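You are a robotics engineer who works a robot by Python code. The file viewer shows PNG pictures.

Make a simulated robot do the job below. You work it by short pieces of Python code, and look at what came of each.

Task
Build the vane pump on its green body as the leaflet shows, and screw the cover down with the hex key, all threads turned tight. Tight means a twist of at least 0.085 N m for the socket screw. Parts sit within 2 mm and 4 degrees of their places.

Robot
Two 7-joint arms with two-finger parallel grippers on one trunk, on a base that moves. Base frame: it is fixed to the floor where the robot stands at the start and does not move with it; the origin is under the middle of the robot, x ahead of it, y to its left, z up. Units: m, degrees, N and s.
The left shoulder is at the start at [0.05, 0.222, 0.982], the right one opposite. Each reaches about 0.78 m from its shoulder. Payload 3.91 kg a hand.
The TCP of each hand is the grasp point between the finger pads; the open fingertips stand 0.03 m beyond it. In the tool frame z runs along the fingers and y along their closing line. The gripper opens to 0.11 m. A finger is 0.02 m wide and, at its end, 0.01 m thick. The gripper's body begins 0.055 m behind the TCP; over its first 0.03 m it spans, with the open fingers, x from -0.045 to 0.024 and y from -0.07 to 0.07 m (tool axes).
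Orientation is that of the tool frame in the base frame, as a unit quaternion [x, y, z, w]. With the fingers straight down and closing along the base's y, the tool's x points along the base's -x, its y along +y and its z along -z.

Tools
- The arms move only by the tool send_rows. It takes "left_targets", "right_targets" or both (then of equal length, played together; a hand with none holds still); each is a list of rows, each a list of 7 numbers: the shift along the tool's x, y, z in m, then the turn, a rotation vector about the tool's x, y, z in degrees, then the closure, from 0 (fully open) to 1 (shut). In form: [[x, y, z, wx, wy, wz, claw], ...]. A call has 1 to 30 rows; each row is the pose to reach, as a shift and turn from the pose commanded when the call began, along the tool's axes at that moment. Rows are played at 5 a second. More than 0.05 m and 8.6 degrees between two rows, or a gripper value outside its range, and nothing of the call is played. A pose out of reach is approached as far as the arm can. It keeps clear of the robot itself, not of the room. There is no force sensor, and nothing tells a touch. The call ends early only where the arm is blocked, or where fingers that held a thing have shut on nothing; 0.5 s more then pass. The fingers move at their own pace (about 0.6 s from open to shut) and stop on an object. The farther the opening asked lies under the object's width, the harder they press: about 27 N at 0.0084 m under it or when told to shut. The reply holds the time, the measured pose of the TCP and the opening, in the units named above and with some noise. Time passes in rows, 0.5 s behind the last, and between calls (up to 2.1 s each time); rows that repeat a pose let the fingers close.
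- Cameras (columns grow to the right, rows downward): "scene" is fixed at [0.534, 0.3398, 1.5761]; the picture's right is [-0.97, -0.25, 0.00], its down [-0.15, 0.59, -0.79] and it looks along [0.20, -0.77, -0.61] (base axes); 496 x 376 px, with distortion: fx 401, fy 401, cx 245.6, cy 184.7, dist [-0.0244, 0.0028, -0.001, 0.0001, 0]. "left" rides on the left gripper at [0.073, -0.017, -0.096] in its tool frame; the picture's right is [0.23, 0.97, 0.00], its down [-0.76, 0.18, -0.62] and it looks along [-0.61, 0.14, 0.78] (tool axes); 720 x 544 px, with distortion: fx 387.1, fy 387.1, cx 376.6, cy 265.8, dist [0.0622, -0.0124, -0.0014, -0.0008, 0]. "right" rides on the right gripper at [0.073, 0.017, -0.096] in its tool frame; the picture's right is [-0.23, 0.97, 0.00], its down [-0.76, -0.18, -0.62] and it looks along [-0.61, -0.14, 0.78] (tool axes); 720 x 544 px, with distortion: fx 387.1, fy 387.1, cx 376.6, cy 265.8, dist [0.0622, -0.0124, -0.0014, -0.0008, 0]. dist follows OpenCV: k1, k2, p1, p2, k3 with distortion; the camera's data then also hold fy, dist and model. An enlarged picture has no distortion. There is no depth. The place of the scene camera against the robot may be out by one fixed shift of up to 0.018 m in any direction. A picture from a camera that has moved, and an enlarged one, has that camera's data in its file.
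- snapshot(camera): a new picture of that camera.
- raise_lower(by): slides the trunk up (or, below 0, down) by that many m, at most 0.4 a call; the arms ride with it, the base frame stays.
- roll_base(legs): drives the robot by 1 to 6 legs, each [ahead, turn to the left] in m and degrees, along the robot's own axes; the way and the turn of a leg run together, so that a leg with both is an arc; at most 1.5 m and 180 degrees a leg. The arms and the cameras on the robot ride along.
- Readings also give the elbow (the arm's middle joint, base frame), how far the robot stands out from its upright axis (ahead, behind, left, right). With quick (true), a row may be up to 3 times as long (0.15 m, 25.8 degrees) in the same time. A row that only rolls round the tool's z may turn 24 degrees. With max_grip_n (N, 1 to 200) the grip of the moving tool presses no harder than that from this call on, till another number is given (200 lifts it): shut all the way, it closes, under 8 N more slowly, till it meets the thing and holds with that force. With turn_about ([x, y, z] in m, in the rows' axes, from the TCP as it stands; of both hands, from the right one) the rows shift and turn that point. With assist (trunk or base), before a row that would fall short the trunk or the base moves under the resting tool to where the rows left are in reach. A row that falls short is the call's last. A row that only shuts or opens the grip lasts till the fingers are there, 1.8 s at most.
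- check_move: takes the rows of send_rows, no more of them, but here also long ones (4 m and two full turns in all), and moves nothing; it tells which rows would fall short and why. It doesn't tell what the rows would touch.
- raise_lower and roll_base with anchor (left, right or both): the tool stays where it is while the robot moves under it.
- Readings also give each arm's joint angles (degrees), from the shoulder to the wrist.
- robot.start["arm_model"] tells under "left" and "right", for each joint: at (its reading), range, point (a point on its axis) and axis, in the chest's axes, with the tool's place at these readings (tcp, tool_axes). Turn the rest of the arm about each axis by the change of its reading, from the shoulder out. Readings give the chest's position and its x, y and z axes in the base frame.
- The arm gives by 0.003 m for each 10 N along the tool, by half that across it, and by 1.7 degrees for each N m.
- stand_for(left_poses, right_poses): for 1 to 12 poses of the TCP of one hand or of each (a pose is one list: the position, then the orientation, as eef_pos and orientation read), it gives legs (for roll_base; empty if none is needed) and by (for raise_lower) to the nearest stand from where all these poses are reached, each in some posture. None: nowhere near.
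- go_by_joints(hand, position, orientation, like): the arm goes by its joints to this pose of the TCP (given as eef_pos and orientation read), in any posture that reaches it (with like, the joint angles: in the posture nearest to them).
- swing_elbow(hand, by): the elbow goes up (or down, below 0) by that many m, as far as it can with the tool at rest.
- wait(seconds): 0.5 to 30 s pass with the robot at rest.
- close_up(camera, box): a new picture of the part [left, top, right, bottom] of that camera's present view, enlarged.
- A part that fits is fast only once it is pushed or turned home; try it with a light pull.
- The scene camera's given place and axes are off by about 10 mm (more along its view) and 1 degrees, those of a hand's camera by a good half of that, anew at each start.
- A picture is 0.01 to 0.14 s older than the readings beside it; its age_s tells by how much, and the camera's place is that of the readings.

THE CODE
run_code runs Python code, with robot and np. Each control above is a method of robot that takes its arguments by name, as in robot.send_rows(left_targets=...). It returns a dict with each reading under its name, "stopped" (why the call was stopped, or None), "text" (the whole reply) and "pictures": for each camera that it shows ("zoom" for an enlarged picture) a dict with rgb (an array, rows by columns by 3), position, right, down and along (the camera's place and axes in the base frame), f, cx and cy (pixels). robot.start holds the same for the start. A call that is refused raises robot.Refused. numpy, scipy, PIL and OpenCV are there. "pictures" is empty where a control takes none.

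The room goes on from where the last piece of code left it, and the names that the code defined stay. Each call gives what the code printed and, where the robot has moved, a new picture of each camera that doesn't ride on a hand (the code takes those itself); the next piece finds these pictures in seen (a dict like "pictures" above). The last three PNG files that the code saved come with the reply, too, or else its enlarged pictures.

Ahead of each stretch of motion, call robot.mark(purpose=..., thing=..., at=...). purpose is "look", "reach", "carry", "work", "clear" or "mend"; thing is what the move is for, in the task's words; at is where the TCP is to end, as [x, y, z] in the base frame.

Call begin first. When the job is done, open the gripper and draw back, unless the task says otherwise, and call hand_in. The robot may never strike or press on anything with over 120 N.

Request:
begin()

```text
The code runs in /workdir/runs/start0.
time: 0.0
left_eef_pos: [0.4853, 0.0724, 1.0448]
left_orientation: [0.0, 1.0, 0.0, 0.001]
left_gripper_width: 0.1103
left_joint angles: [114.5, 12.8, -79.2, 60.6, -75.6, 115.2, -126.7]
left_elbow: [0.316, 0.2698, 1.1084]
right_eef_pos: [0.3556, -0.2368, 1.0502]
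right_orientation: [0.0, 1.0, 0.0, 0.0]
right_gripper_width: 0.1101
right_joint angles: [-15.6, 138.6, 42.8, 101.7, -40.7, 94.7, -140.6]
right_elbow: [0.1255, -0.41, 1.202]
trunk travel left (down, up): [-0.224, 0.258]
robot x, y, heading: [0.0012, 0.001, 0.0]
stands out: [0.534, 0.293, 0.338, 0.483]
chest position: [0.0005, 0.001, 0.9818]
chest axes: [[1.0, 0.0, 0.0], [0.0, 1.0, 0.0], [0.0, 0.0, 1.0]]
at 0 s; pictures: scene
```

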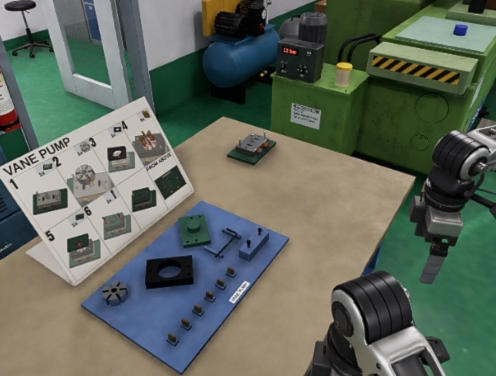

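```python
from PIL import Image
import cv2, json
print(robot.start.keys())
print(robot.start['arm_model'])
p=robot.start['pictures']['scene']
print({k:v for k,v in p.items() if k!='rgb'})
def save(pic,name):
    Image.fromarray(pic['rgb']).save(name)
def zoom(cam,box,name=None):
    r=robot.close_up(camera=cam,box=box)
    z=r['pictures']['zoom']
    if name: save(z,name)
    return z
z=zoom('scene',[0,90,200,290],'leaf.png'); print({k:v for k,v in z.items() if k!='rgb'}, z['rgb'].shape)
z=zoom('scene',[75,190,295,376],'tray.png')
z=zoom('scene',[215,120,290,180],'body.png')
```

```text
dict_keys(['stopped', 'text', 'time', 'left_eef_pos', 'left_orientation', 'left_gripper_width', 'left_joint angles', 'left_elbow', 'right_eef_pos', 'right_orientation', 'right_gripper_width', 'right_joint angles', 'right_elbow', 'trunk travel left (down, up)', 'robot x, y, heading', 'stands out', 'chest position', 'chest axes', 'pictures', 'arm_model'])
{'left': {'at': [114.54, 12.81, -79.22, 60.63, -75.64, 115.16, -126.66], 'range': [[-66.0, 170.0], [-23.0, 147.0], [-147.0, 147.0], [2.0, 144.0], [-164.0, 164.0], [-115.0, 115.0], [-172.0, 172.0]], 'point': [[0.05, 0.1578, 0.0], [0.05, 0.2222, 0.0], [0.1292, 0.242, 0.0362], [0.3164, 0.2691, 0.1257], [0.3804, 0.2154, 0.1695], [0.4862, 0.0733, 0.2529], [0.4862, 0.0732, 0.1979]], 'axis': [[0.0, -1.0, 0.0], [-0.4153, 0.0, 0.9097], [-0.887, -0.2218, -0.405], [0.4457, -0.1824, -0.8764], [-0.54, 0.726, -0.4258], [0.8022, 0.5971, 0.0006], [-0.0009, 0.0002, 1.0]], 'slides': [False, False, False, False, False, False, False], 'tcp': [0.4864, 0.0732, 0.0629], 'tool_axes': [[-1.0, -0.0001, -0.0009], [-0.0001, 1.0, -0.0002], [0.0009, -0.0002, -1.0]]}, 'right': {'at': [-15.64, 138.64, 42.76, 101.7, -40.71, 94.74, -140.58], 'range': [[-66.0, 170.0], [-23.0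, 147.0], [-147.0, 147.0], [2.0, 144.0], [-164.0, 164.0], [-115.0, 115.0], [-172.0, 172.0]], 'point': [[0.05, -0.1578, 0.0], [0.05, -0.2222, 0.0], [0.0681, -0.2812, 0.0645], [0.1268, -0.4087, 0.2198], [0.205, -0.3612, 0.2425], [0.3558, -0.2373, 0.2587], [0.3557, -0.2372, 0.2037]], 'axis': [[0.0, -1.0, 0.0], [-0.963, 0.0, 0.2695], [0.2023, -0.6608, 0.7228], [-0.5231, 0.551, 0.6502], [0.7697, 0.6331, 0.0827], [-0.6352, 0.7723, 0.0003], [-0.0001, 0.0003, -1.0]], 'slides': [False, False, False, False, False, False, False], 'tcp': [0.3557, -0.2372, 0.0687], 'tool_axes': [[-1.0, -0.0003, 0.0001], [-0.0003, 1.0, 0.0003], [-0.0001, 0.0003, -1.0]]}}
{'position': array([0.534 , 0.3398, 1.5761]), 'right': array([-0.9681, -0.2506,  0.    ]), 'down': array([-0.1526,  0.5895, -0.7932]), 'along': array([ 0.1988, -0.7679, -0.609 ]), 'f': 401.0, 'cx': 245.6, 'cy': 184.7, 'fy': 401.0, 'dist': array([-0.0244,  0.0028, -0.001 ,  0.0001,  0.    ]), 'model': 'radial', 'age_s': 0.078}
{'position': array([0.534 , 0.3398, 1.5761]), 'right': array([-0.9681, -0.2506,  0.    ]), 'down': array([-0.1526,  0.5895, -0.7932]), 'along': array([ 0.1988, -0.7679, -0.609 ]), 'f': 744.2, 'cx': 479.6, 'cy': 177.0, 'age_s': 0.078} (375, 496, 3)
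at 0 s; pictures: leaf.png, tray.png, body.png
```

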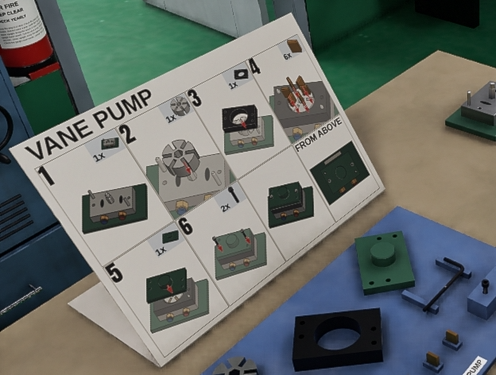

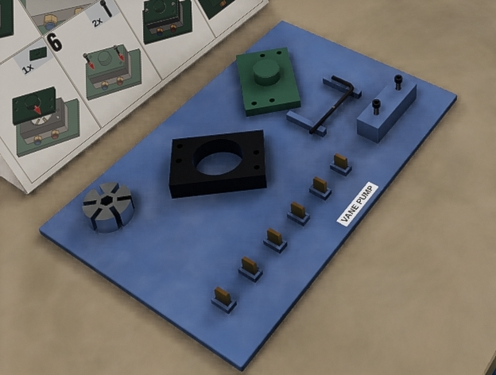

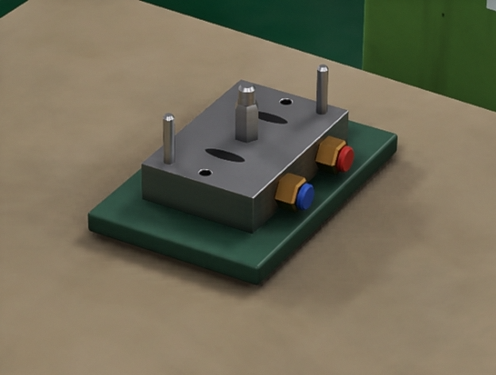

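```python
def zoom(cam,box,name=None,scale=2):
    r=robot.close_up(camera=cam,box=box)
    z=r['pictures']['zoom']
    if name:
        im=Image.fromarray(z['rgb']); im=im.resize((im.width*scale,im.height*scale),Image.LANCZOS); im.save(name)
    return z
z=zoom('scene',[10,150,115,230],'l1.png')
z=zoom('scene',[85,105,185,185],'l2.png')
z=zoom('scene',[40,195,140,275],'l3.png')
```

```text
at 0 s; pictures: l1.png, l2.png, l3.png
```

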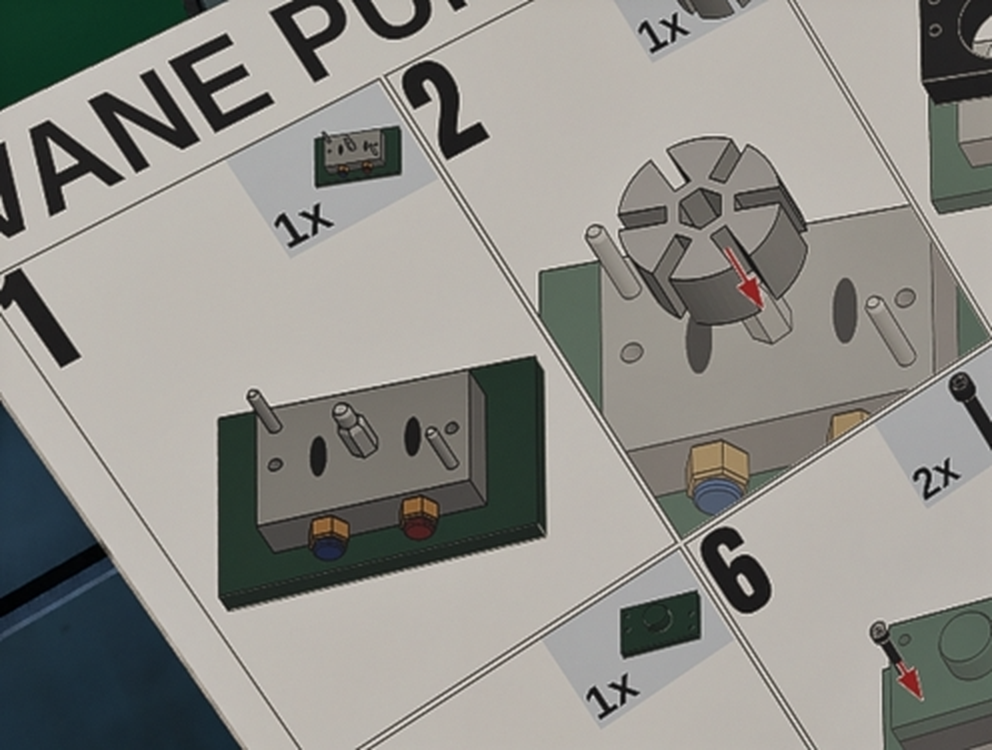

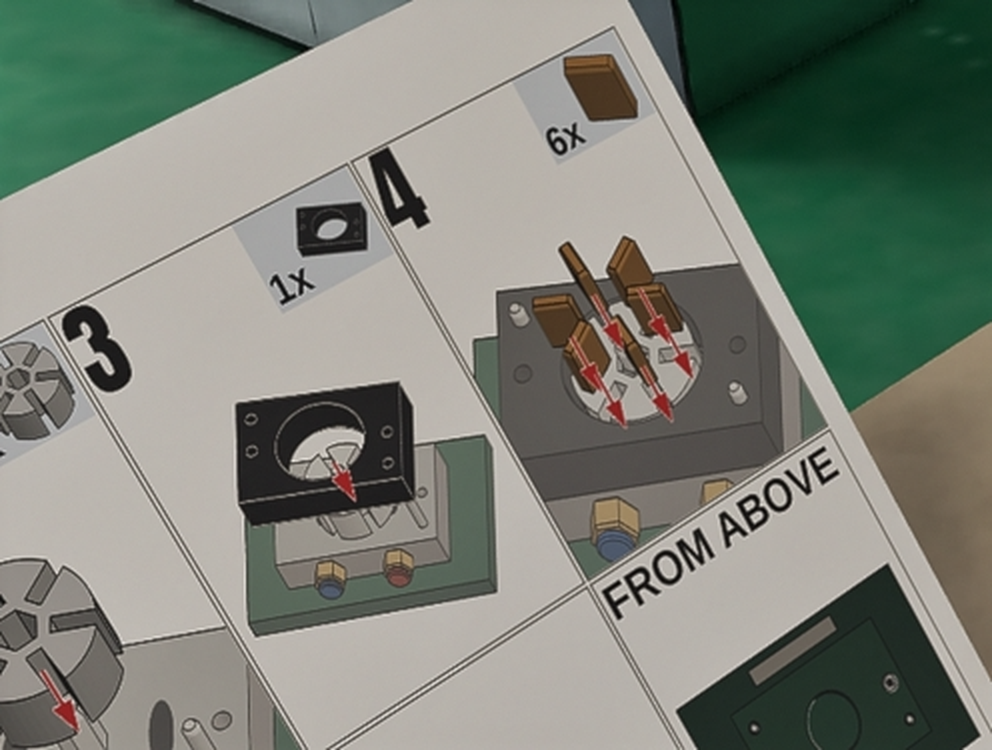

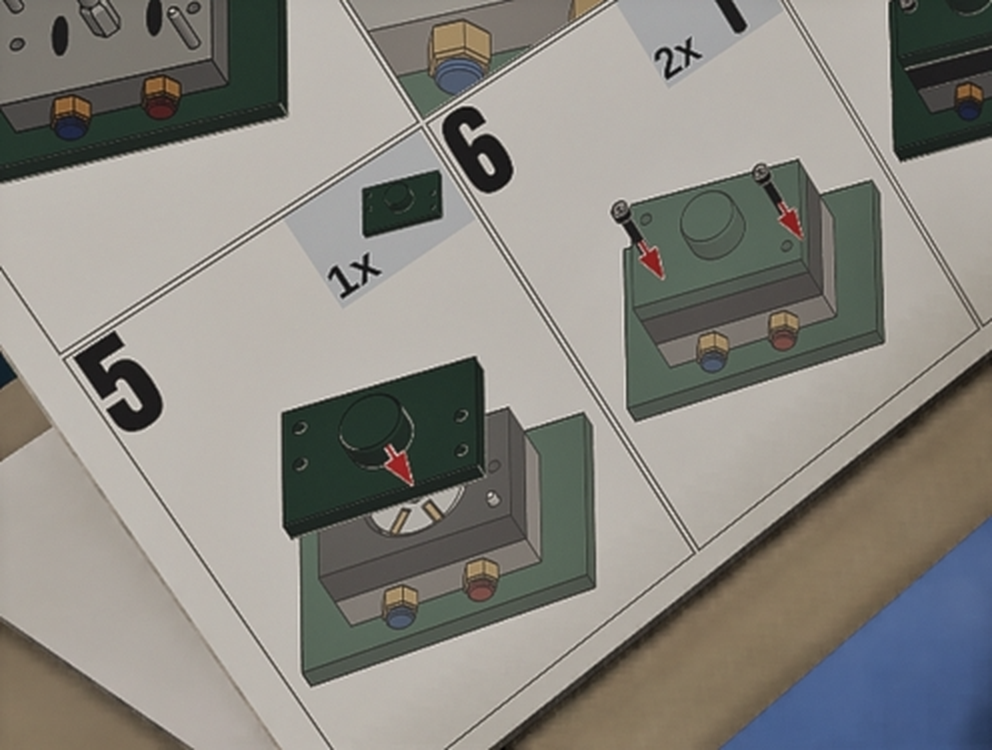

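```python
z=zoom('scene',[120,155,200,215],'l1.png')
z=zoom('scene',[90,125,150,180],'l2.png')
z=zoom('scene',[120,110,185,170],'l3.png')
```

```text
at 0 s; pictures: l1.png, l2.png, l3.png
```

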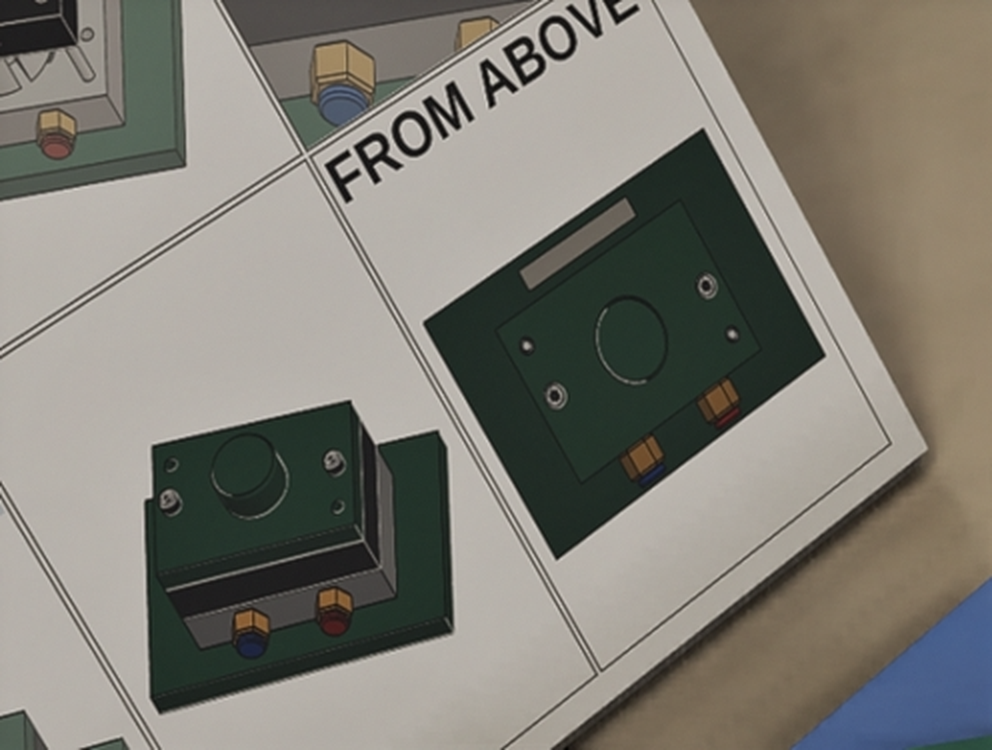

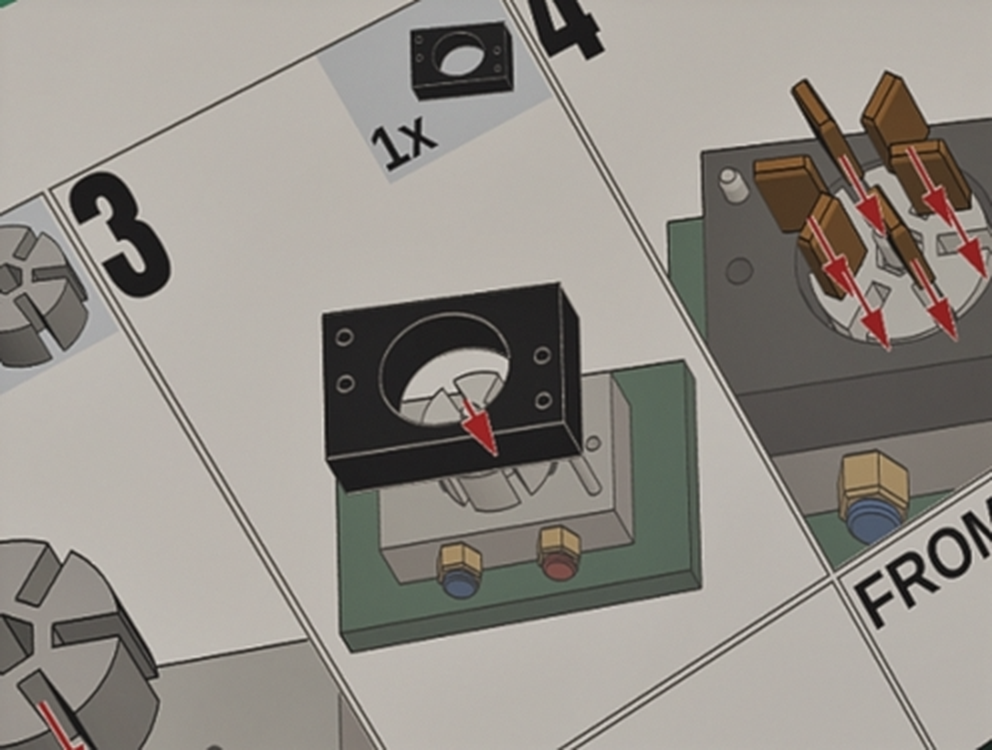

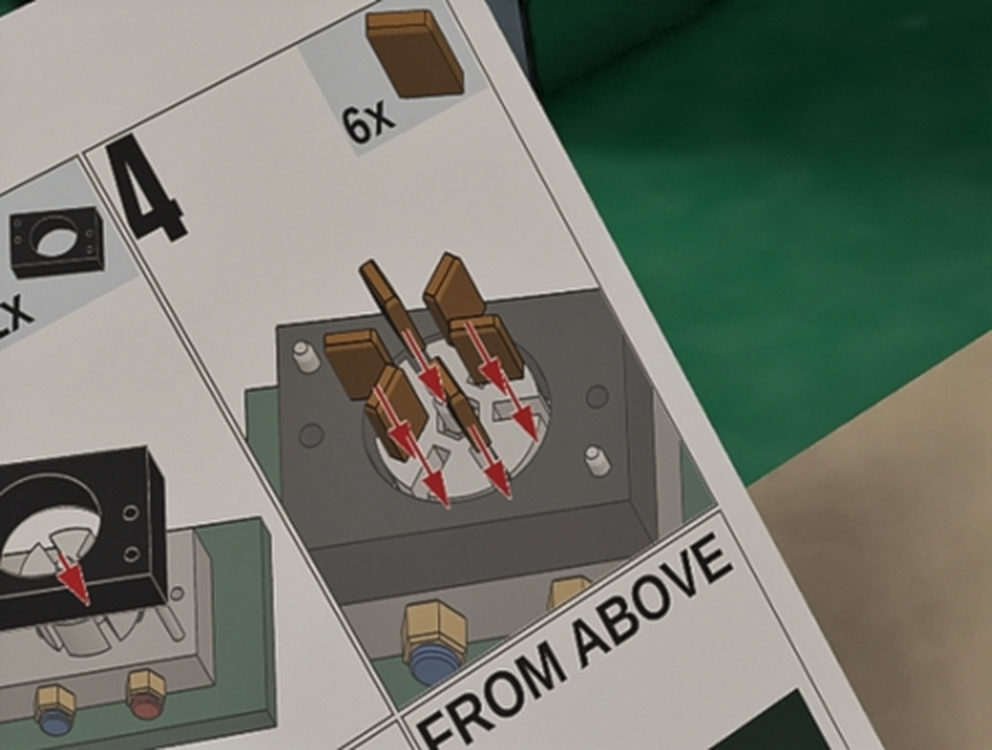

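```python
Z={}
Z['rotor']=zoom('scene',[85,270,145,316],'l1.png')
Z['ring']=zoom('scene',[135,245,205,298],'l2.png')
Z['key']=zoom('scene',[198,215,280,277],'l3.png')
```

```text
at 0 s; pictures: l1.png, l2.png, l3.png
```

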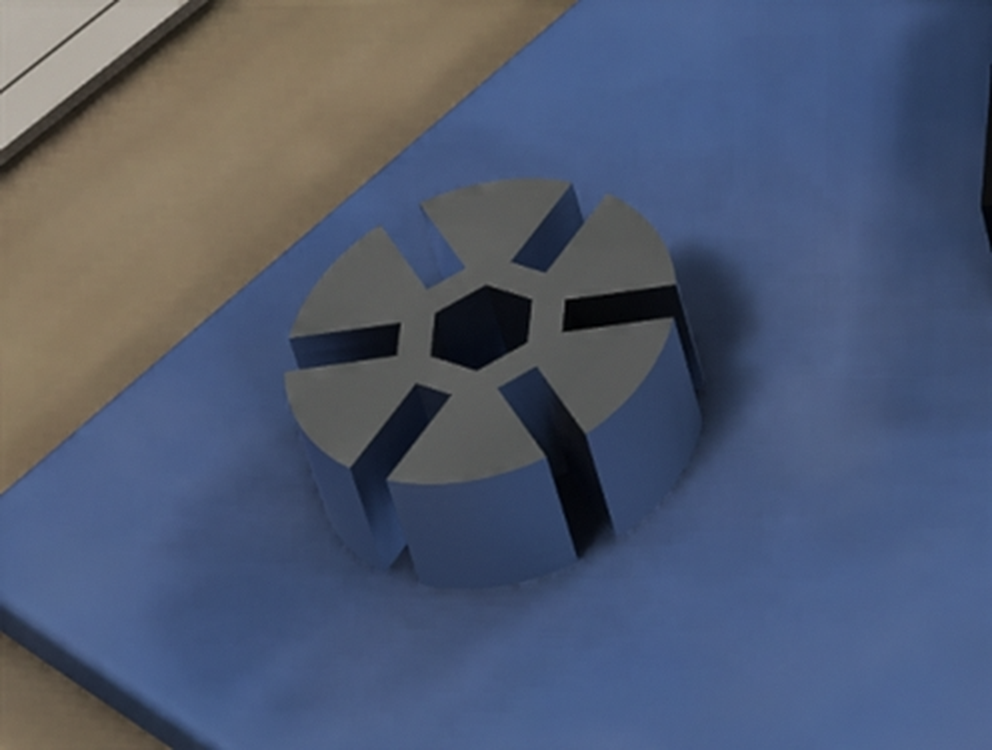

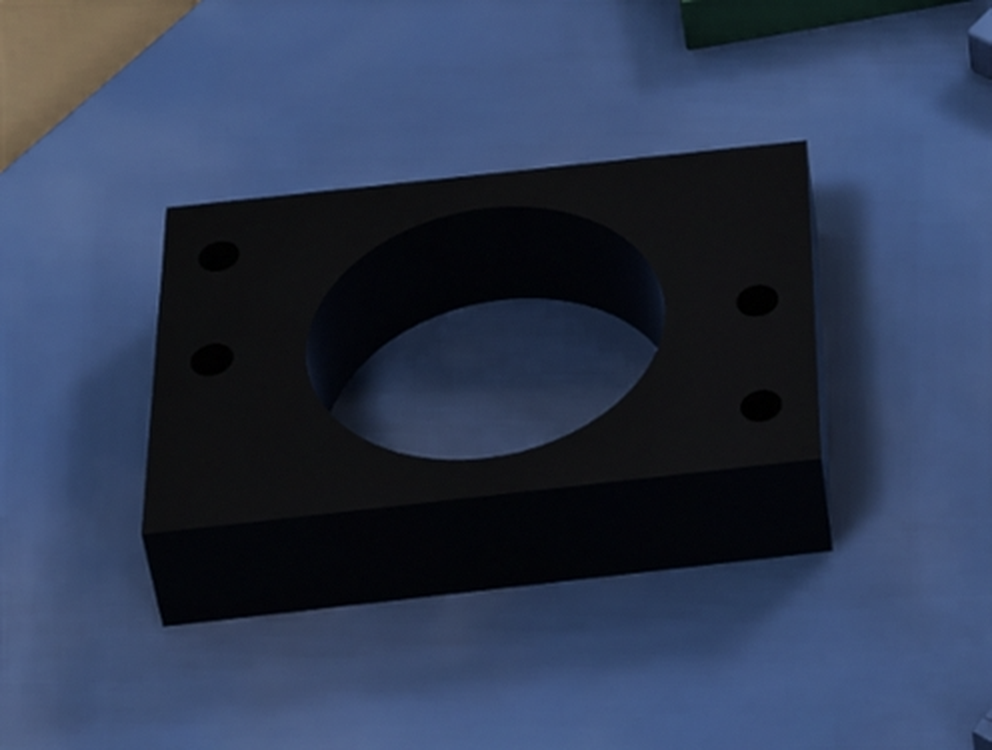

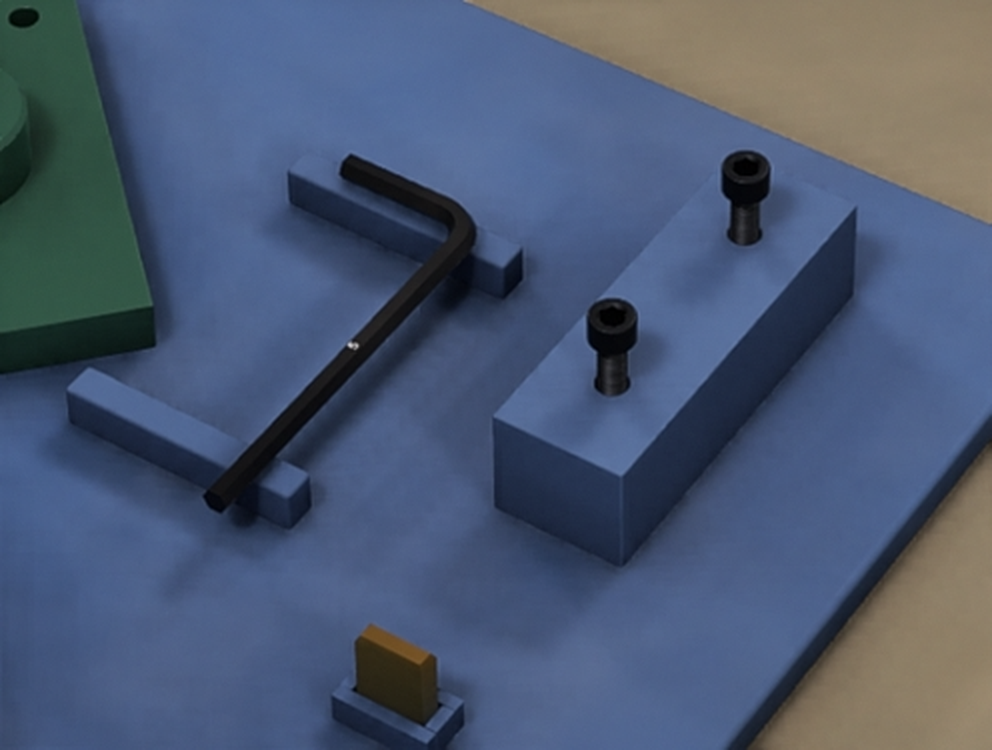

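```python
Z['vanes']=zoom('scene',[150,260,255,355],'l1.png')
Z['cover']=zoom('scene',[165,208,225,254],'l2.png')
Z['body']=zoom('scene',[220,125,284,173],'l3.png')
```

```text
at 0 s; pictures: l1.png, l2.png, l3.png
```

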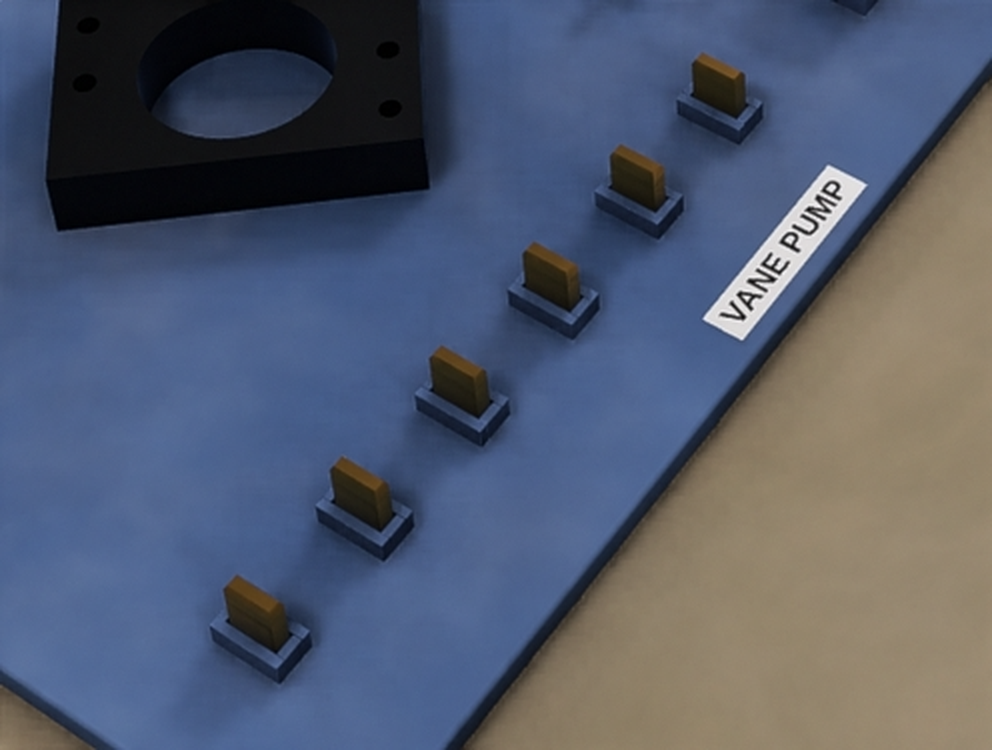

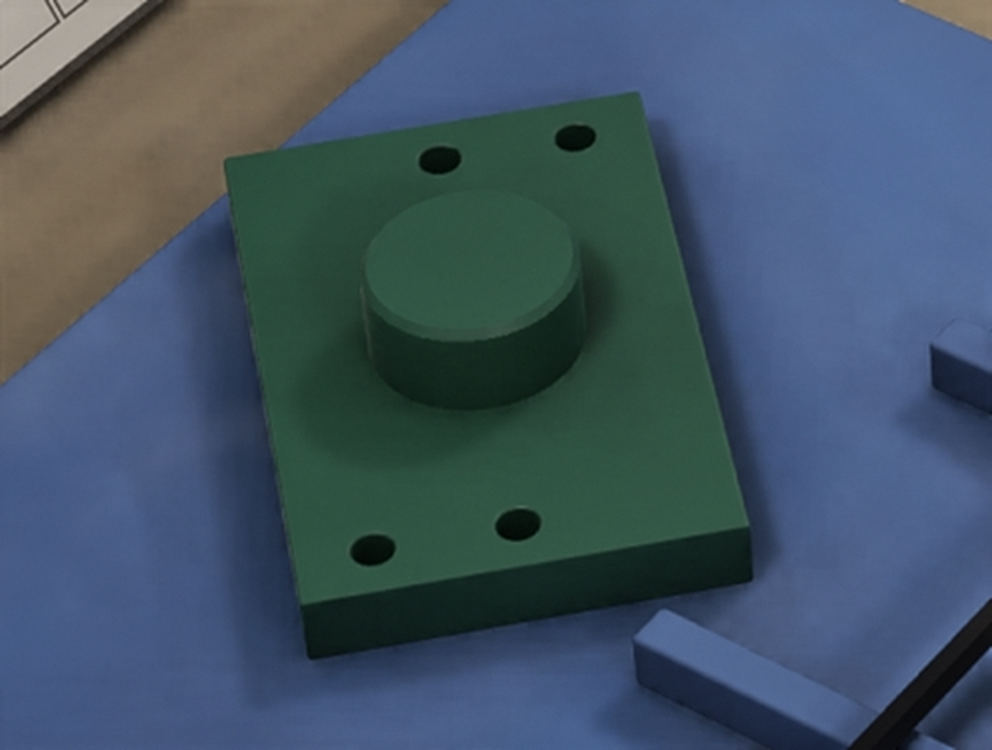

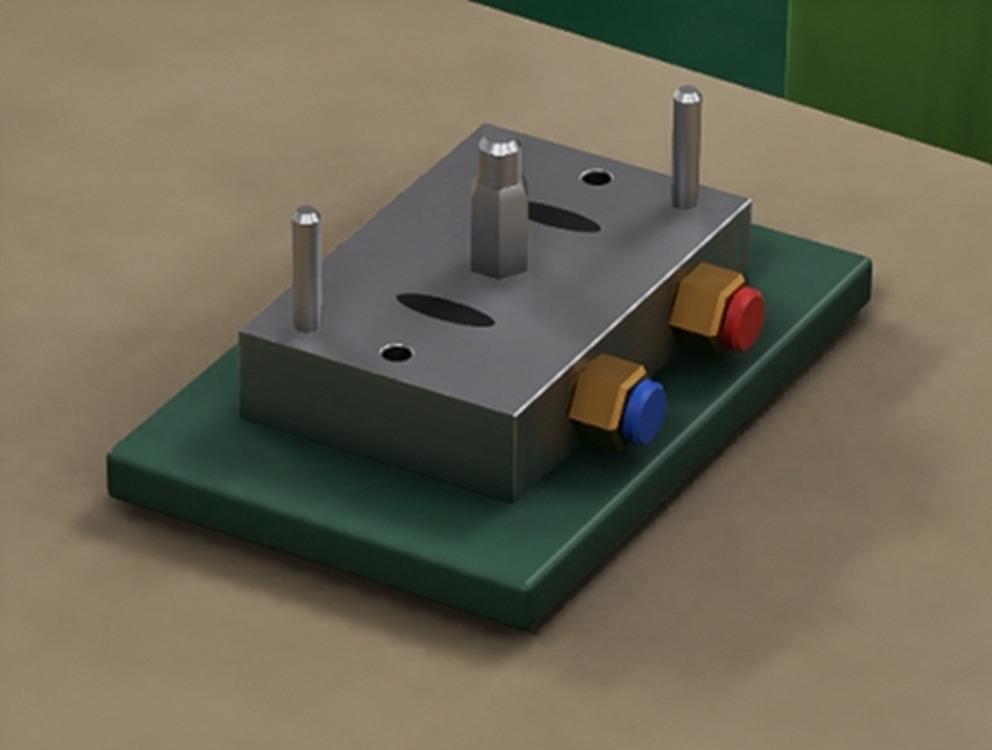

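```python
L0=robot.snapshot(camera='left')['pictures']['left']; save(L0,'l1.png')
R0=robot.snapshot(camera='right')['pictures']['right']; save(R0,'l2.png')
print({k:v for k,v in L0.items() if k!='rgb'})
print({k:v for k,v in R0.items() if k!='rgb'})
```

```text
{'position': array([0.4127, 0.057 , 1.141 ]), 'right': array([-0.229 ,  0.9734, -0.0019]), 'down': array([0.7608, 0.1802, 0.6235]), 'along': array([ 0.6072,  0.1413, -0.7818]), 'f': 387.1, 'cx': 376.6, 'cy': 265.8, 'fy': 387.1, 'dist': array([ 0.0622, -0.0124, -0.0014, -0.0008,  0.    ]), 'model': 'radial', 'age_s': 0.028}
{'position': array([ 0.2815, -0.2207,  1.1472]), 'right': array([ 2.259e-01,  9.741e-01, -8.000e-04]), 'down': array([ 0.7628, -0.1763,  0.622 ]), 'along': array([ 0.6058, -0.1412, -0.783 ]), 'f': 387.1, 'cx': 376.6, 'cy': 265.8, 'fy': 387.1, 'dist': array([ 0.0622, -0.0124, -0.0014, -0.0008,  0.    ]), 'model': 'radial', 'age_s': 0.02}
at 0 s; pictures: l1.png, l2.png
```

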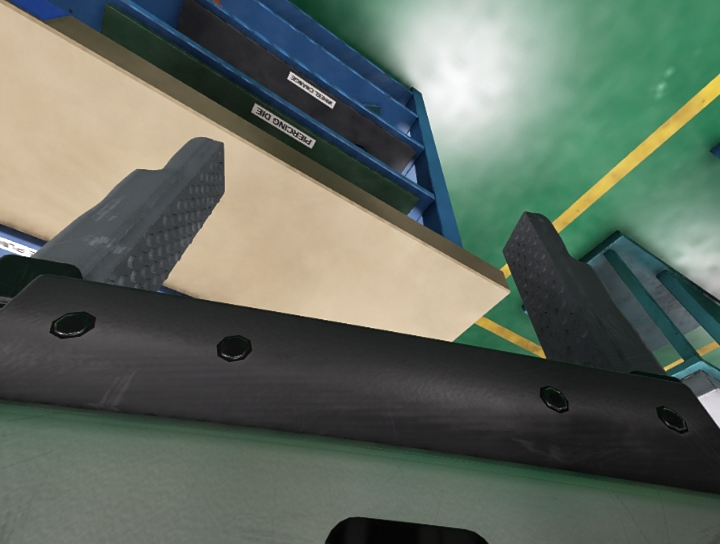

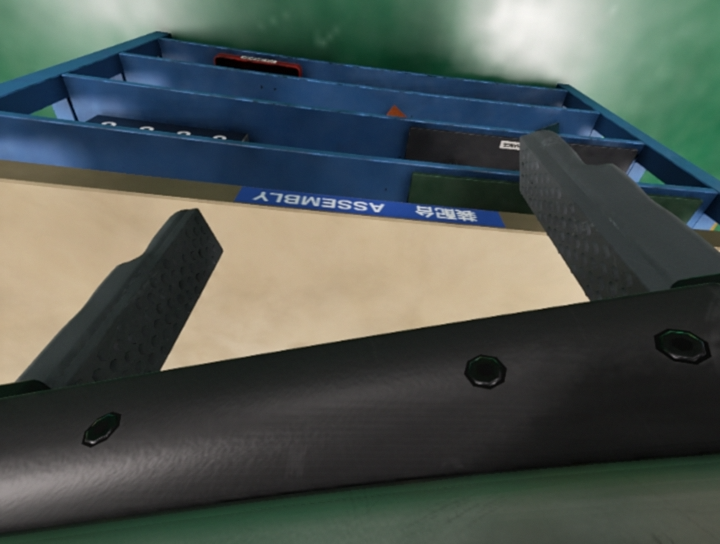

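```python
from scipy.spatial.transform import Rotation as Rot
from scipy.optimize import least_squares
np.set_printoptions(precision=4,suppress=True,linewidth=150)
def Kd(p):
    K=np.array([[p['f'],0,p['cx']],[0,p.get('fy',p['f']),p['cy']],[0,0,1.]])
    return K,np.array(p.get('dist',np.zeros(5)),float)
def RM(p):
    M=np.array([p['right'],p['down'],p['along']],float).T
    u,s,vt=np.linalg.svd(M); return u@vt
def ray(p,uv):
    K,d=Kd(p)
    n=cv2.undistortPoints(np.array([[uv]],float),K,d)[0,0]
    v=RM(p)@np.array([n[0],n[1],1]); return np.array(p['position'],float),v/np.linalg.norm(v)
def onz(p,uv,z):
    o,v=ray(p,uv); return o+v*(z-o[2])/v[2]
def proj(p,X):
    K,d=Kd(p); X=np.atleast_2d(np.array(X,float))
    Xc=(X-p['position'])@RM(p)
    return cv2.projectPoints(Xc,np.zeros(3),np.zeros(3),K,d)[0][:,0]
def tri(rays):
    A=np.zeros((3,3));b=np.zeros(3)
    for o,v in rays:
        P=np.eye(3)-np.outer(v,v);A+=P;b+=P@o
    X=np.linalg.solve(A,b)
    return X,[np.linalg.norm(np.cross(X-o,v)) for o,v in rays]
S0=robot.start['pictures']['scene']
zl=zoom('left',[0,200,120,290],'l1.png')
zs=zoom('scene',[340,225,420,285],'l2.png')
zr=zoom('right',[220,130,520,280],'l3.png')
print(zl['rgb'].shape)
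for z in [0.8,0.85,0.9]:
    print(z,[onz(S0,uv,z) for uv in [(415,177),(362,270),(223,117),(252,152),(115,295)]])
    print([onz(R0,uv,z) for uv in [(0,178),(236,201),(504,227)]],[onz(L0,uv,z) for uv in [(0,0),(509,289)]])
```

```text
(546, 720, 3)
0.8 [array([ 0.2609, -0.8175,  0.8   ]), array([ 0.4185, -0.3731,  0.8   ]), array([ 0.9901, -1.0544,  0.8   ]), array([ 0.8132, -0.8294,  0.8   ]), array([ 0.9776, -0.15  ,  0.8   ])]
[array([ 0.3695, -0.6022,  0.8   ]), array([ 0.4377, -0.4018,  0.8   ]), array([ 0.5296, -0.1406,  0.8   ])] [array([ 0.5068, -0.1928,  0.8   ]), array([0.6757, 0.278 , 0.8   ])]
0.85 [array([ 0.2785, -0.7429,  0.85  ]), array([ 0.426 , -0.3271,  0.85  ]), array([ 0.9607, -0.9646,  0.85  ]), array([ 0.7952, -0.7541,  0.85  ]), array([ 0.949 , -0.1184,  0.85  ])]
[array([ 0.3568, -0.5473,  0.85  ]), array([ 0.4152, -0.3758,  0.85  ]), array([ 0.4939, -0.1522,  0.85  ])] [array([ 0.493 , -0.1561,  0.85  ]), array([0.6372, 0.2456, 0.85  ])]
0.9 [array([ 0.2961, -0.6684,  0.9   ]), array([ 0.4334, -0.2812,  0.9   ]), array([ 0.9313, -0.8747,  0.9   ]), array([ 0.7772, -0.6787,  0.9   ]), array([ 0.9204, -0.0869,  0.9   ])]
[array([ 0.3442, -0.4923,  0.9   ]), array([ 0.3927, -0.3497,  0.9   ]), array([ 0.4581, -0.1637,  0.9   ])] [array([ 0.4792, -0.1195,  0.9   ]), array([0.5986, 0.2132, 0.9   ])]
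at 0 s; pictures: l1.png, l2.png, l3.png
```

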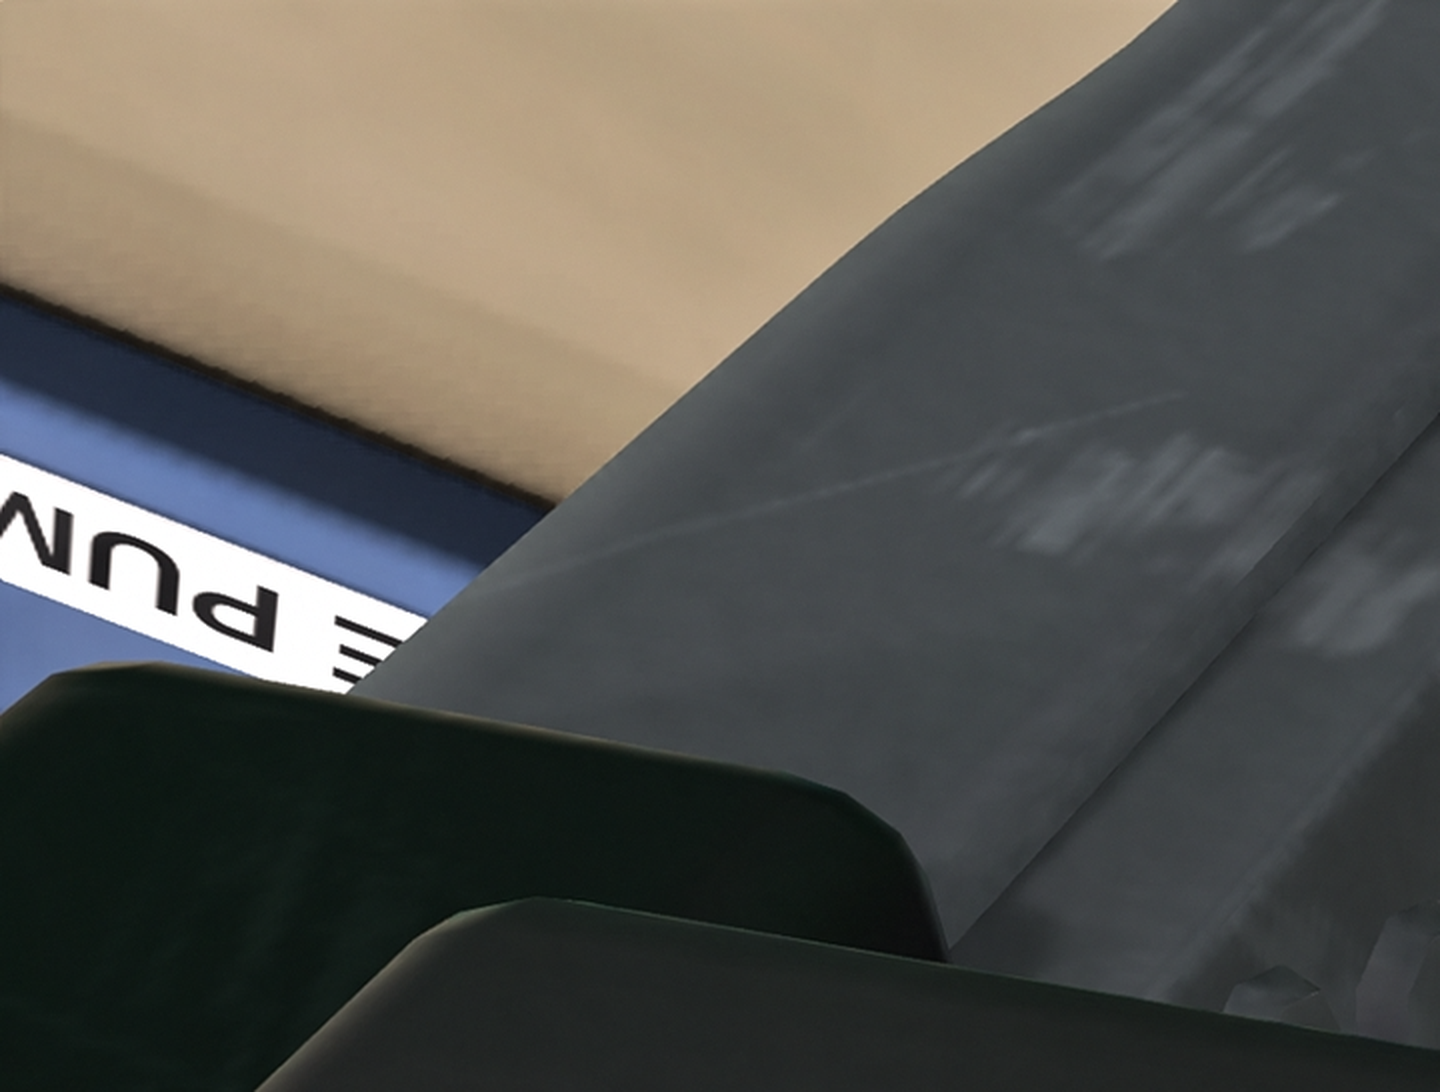

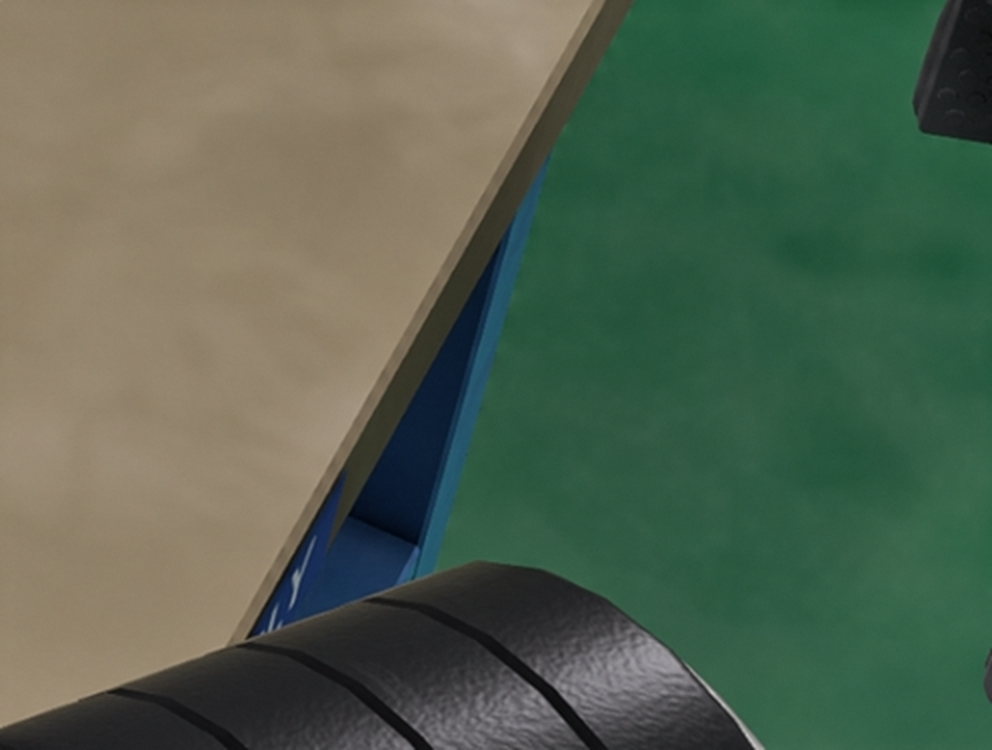

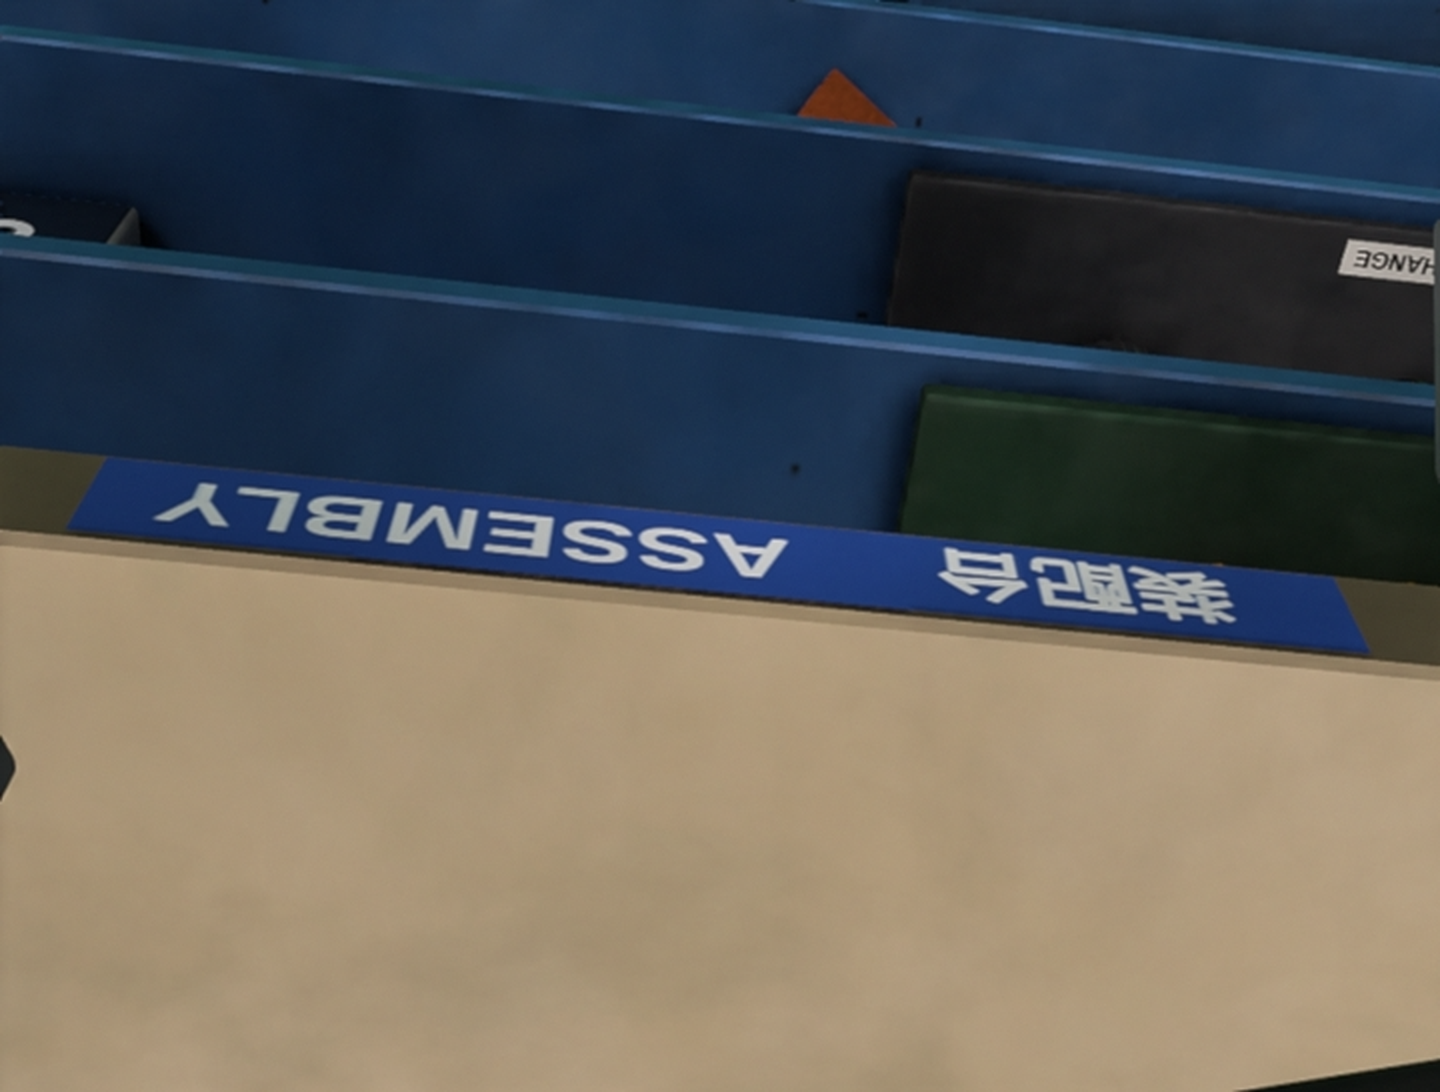

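```python
def h(u,v,s=2): return ((u+0.5)/s-0.5,(v+0.5)/s-0.5)
print(tri([ray(zs,h(345,467)),ray(zr,h(67,528))]))
zt=zoom('scene',[215,275,265,312],'l1.png')
```

```text
(array([ 0.4142, -0.3758,  0.8377]), [np.float64(0.00838330329882001), np.float64(0.00838330329882007)])
at 0 s; pictures: l1.png
```

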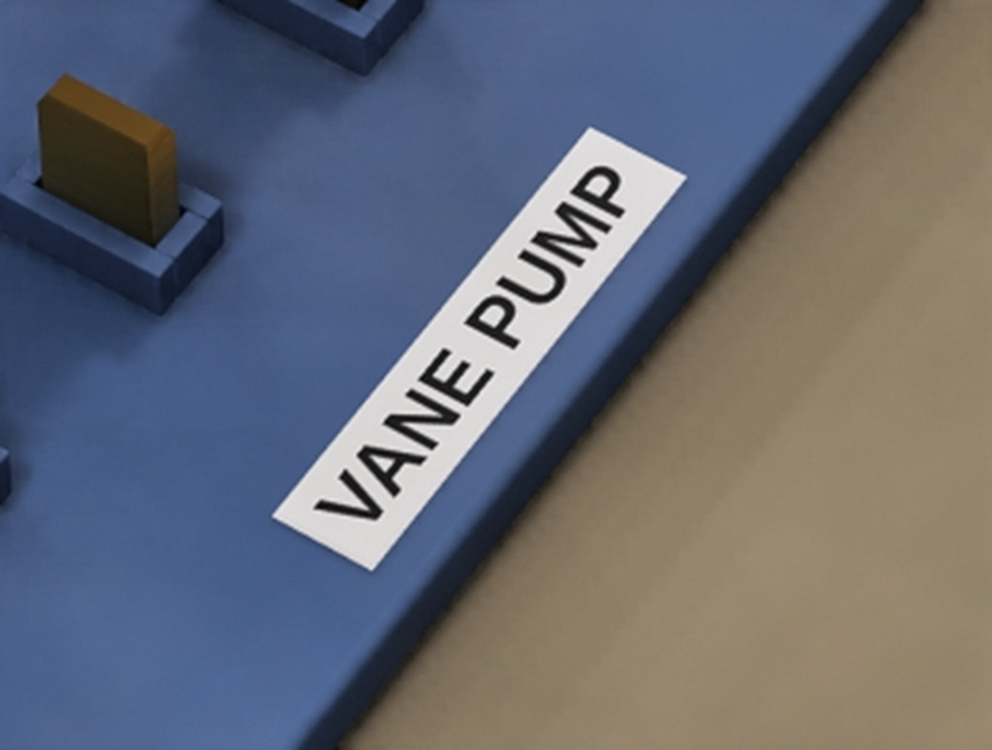

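```python
print(tri([ray(zt,h(515,347)),ray(zl,h(278,594))]))
print(tri([ray(zt,h(466,323)),ray(zl,h(275,650))]))
zt0=0.835
def W(k,u,v,z): return onz(Z[k],h(u,v),z)
print('rotor',W('rotor',482,327,zt0+0.008+0.02))
print('rotor dia',np.linalg.norm(W('rotor',288,356,zt0+0.028)-W('rotor',676,302,zt0+0.028)))
print('ring',[W('ring',*uv,zt0+0.028) for uv in [(167,208),(806,141),(821,459),(143,534)]])
print('cover',[W('cover',*uv,zt0+0.018) for uv in [(224,159),(639,92),(749,526),(302,604)]])
print('key',[W('key',*uv,zt0+0.018) for uv in [(345,167),(470,222),(214,501)]])
print('screws',[W('key',*uv,zt0+0.05) for uv in [(746,165),(612,313)]])
print('vanes',[W('vanes',*uv,zt0+0.028) for uv in [(719,65),(637,158),(551,256),(458,362),(360,473),(253,592)]])
print('body',[W('body',*uv,zt0+0.03) for uv in [(240,333),(486,124),(750,200),(515,415)]])
print('base',[W('body',*uv,zt0+0.01) for uv in [(108,452),(528,590),(872,258)]])
print('leaflet',[onz(S0,uv,zt0) for uv in [(74,286),(194,191),(25,253)]])
print('table',[onz(S0,uv,zt0) for uv in [(415,177),(223,117),(0,262)]],onz(L0,(509,289),zt0))
```

```text
(array([ 0.681 , -0.1895,  0.8615]), [np.float64(0.001528955376762805), np.float64(0.0015289553767626489)])
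(array([ 0.6872, -0.1918,  0.8608]), [np.float64(0.001558663734013389), np.float64(0.001558663734013216)])
rotor [ 0.9502 -0.1214  0.863 ]
rotor dia 0.05102073278004002
ring [array([ 0.9199, -0.2204,  0.863 ]), array([ 0.8218, -0.2613,  0.863 ]), array([ 0.7954, -0.198 ,  0.863 ]), array([ 0.8936, -0.1572,  0.863 ])]
cover [array([ 0.9084, -0.3863,  0.853 ]), array([ 0.8477, -0.4191,  0.853 ]), array([ 0.7979, -0.328 ,  0.853 ]), array([ 0.8586, -0.2952,  0.853 ])]
key [array([ 0.7711, -0.3778,  0.853 ]), array([ 0.7406, -0.3684,  0.853 ]), array([ 0.7689, -0.2797,  0.853 ])]
screws [array([ 0.681 , -0.3673,  0.885 ]), array([ 0.6974, -0.3195,  0.885 ])]
vanes [array([ 0.7208, -0.2454,  0.863 ]), array([ 0.7339, -0.2066,  0.863 ]), array([ 0.7468, -0.1682,  0.863 ]), array([ 0.7599, -0.1291,  0.863 ]), array([ 0.7728, -0.0907,  0.863 ]), array([ 0.7863, -0.0521,  0.863 ])]
body [array([ 0.8514, -0.7518,  0.865 ]), array([ 0.8215, -0.8512,  0.865 ]), array([ 0.7568, -0.8335,  0.865 ]), array([ 0.7865, -0.7351,  0.865 ])]
base [array([ 0.8748, -0.7292,  0.845 ]), array([ 0.7752, -0.7009,  0.845 ]), array([ 0.7312, -0.8486,  0.845 ])]
leaflet [array([ 1.0613, -0.1262,  0.835 ]), array([ 0.9168, -0.5264,  0.835 ]), array([ 1.2395, -0.1845,  0.835 ])]
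table [array([ 0.2732, -0.7653,  0.835 ]), array([ 0.9695, -0.9915,  0.835 ]), array([ 1.2793, -0.1431,  0.835 ])] [0.6487 0.2553 0.835 ]
at 0 s; pictures: none, as the robot has not moved
```

```python
zt0=0.852
def Rdown(yaw,tilt=0):
    # yaw: heading of tool -x (deg); tilt>0: fingers lean toward that heading
    return Rot.from_euler('z',yaw,degrees=True)*Rot.from_euler('y',180-tilt,degrees=True)
U=np.array([np.cos(np.radians(-20)),np.sin(np.radians(-20)),0]);Wv=np.array([-U[1],U[0],0])
def uw(p): return np.round([p@U,p@Wv,p[2]],3)
pts={'rotor':W('rotor',482,327,zt0+0.028),'ring':W('ring',486,333,zt0+0.028),'cover':W('cover',472,262,zt0+0.032),'key':W('key',352,345,zt0+0.02),
's1':W('key',746,165,zt0+0.05),'s2':W('key',612,313,zt0+0.05),'v1':W('vanes',719,65,zt0+.028),'v6':W('vanes',253,592,zt0+.028),'body':W('body',499,265,zt0+0.03)}
for k,p in pts.items():
    r=robot.stand_for(right_poses=[list(p+[0,0,0.02])+list(Rdown(-20).as_quat())])
    r2=robot.stand_for(left_poses=[list(p+[0,0,0.02])+list(Rdown(-20).as_quat())])
    print(k,p,uw(p),r['text'],'|',r2['text'])
print('table',[uw(onz(S0,uv,zt0)) for uv in [(415,177),(223,117),(0,262)]],uw(onz(L0,(509,289),zt0)),[uw(onz(R0,uv,zt0)) for uv in [(0,178),(504,228)]])
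print('feet',[uw(onz(R0,uv,0)) for uv in [(160,32),(565,85)]],uw(onz(L0,(415,88),0)))
print('machine',[uw(onz(S0,uv,0)) for uv in [(425,175),(355,152),(272,130)]])
```

```text
rotor [ 0.9403 -0.1104  0.88  ] [0.921 0.218 0.88 ] legs: [[0.0, 26.6], [0.3354, 0.0], [0.0, 33.4]]
by: 0.1 | legs: [[0.0, 26.6], [0.3354, 0.0], [0.0, -116.6]]
by: 0.1
ring [ 0.8498 -0.1956  0.88  ] [0.865 0.107 0.88 ] legs: [[0.0, 26.6], [0.3354, 0.0], [0.0, -11.6]]
by: 0.1 | legs: [[0.0, -18.4], [0.2372, 0.0], [0.0, -41.6]]
by: 0.0
cover [ 0.8462 -0.3427  0.884 ] [ 0.912 -0.033  0.884] legs: [[0.0, -18.4], [0.2372, 0.0], [0.0, 48.4]]
by: 0.1 | legs: [[0.0, -18.4], [0.2372, 0.0], [0.0, -71.6]]
by: 0.0
key [ 0.7488 -0.3101  0.872 ] [ 0.81  -0.035  0.872] legs: [[0.225, 0.0], [0.0, 15.0]]
by: 0.0 | legs: [[0.0, -45.0], [0.2121, 0.0], [0.0, -15.0]]
by: 0.0
s1 [ 0.6774 -0.3499  0.902 ] [ 0.756 -0.097  0.902] legs: [[0.225, 0.0]]
by: 0.0 | legs: [[0.0, -63.4], [0.3354, 0.0], [0.0, 33.4]]
by: 0.0
s2 [ 0.6933 -0.3033  0.902 ] [ 0.755 -0.048  0.902] legs: [[0.225, 0.0]]
by: 0.0 | legs: [[0.0, -56.3], [0.2704, 0.0], [0.0, 26.3]]
by: 0.1
v1 [ 0.7164 -0.2314  0.88  ] [0.752 0.028 0.88 ] legs: [[0.225, 0.0]]
by: 0.0 | legs: [[0.0, -56.3], [0.2704, 0.0], [0.0, 26.3]]
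by: 0.0
v6 [ 0.7803 -0.0428  0.88  ] [0.748 0.227 0.88 ] legs: [[0.0, 26.6], [0.3354, 0.0], [0.0, -26.6]]
by: 0.0 | legs: [[0.225, 0.0], [0.0, -30.0]]
by: 0.0
body [ 0.7977 -0.7658  0.882 ] [ 1.011 -0.447  0.882] legs: [[0.0, -81.9], [0.5303, 0.0], [0.0, 141.9]]
by: 0.1 | legs: [[0.0, -75.1], [1.1643, 0.0], [0.0, 75.1]]
by: 0.1
table [array([ 0.515, -0.6  ,  0.852]), array([ 1.23 , -0.575,  0.852]), array([1.231, 0.308, 0.852])] [0.514 0.447 0.852] [array([ 0.521, -0.39 ,  0.852]), array([0.516, 0.025, 0.852])]
feet [array([ 0.571, -0.628,  0.   ]), array([0.562, 0.43 , 0.   ])] [0.554 0.439 0.   ]
machine [array([ 0.619, -1.957,  0.   ]), array([ 1.117, -1.958,  0.   ]), array([ 1.778, -1.888,  0.   ])]
at 0 s; pictures: scene
```

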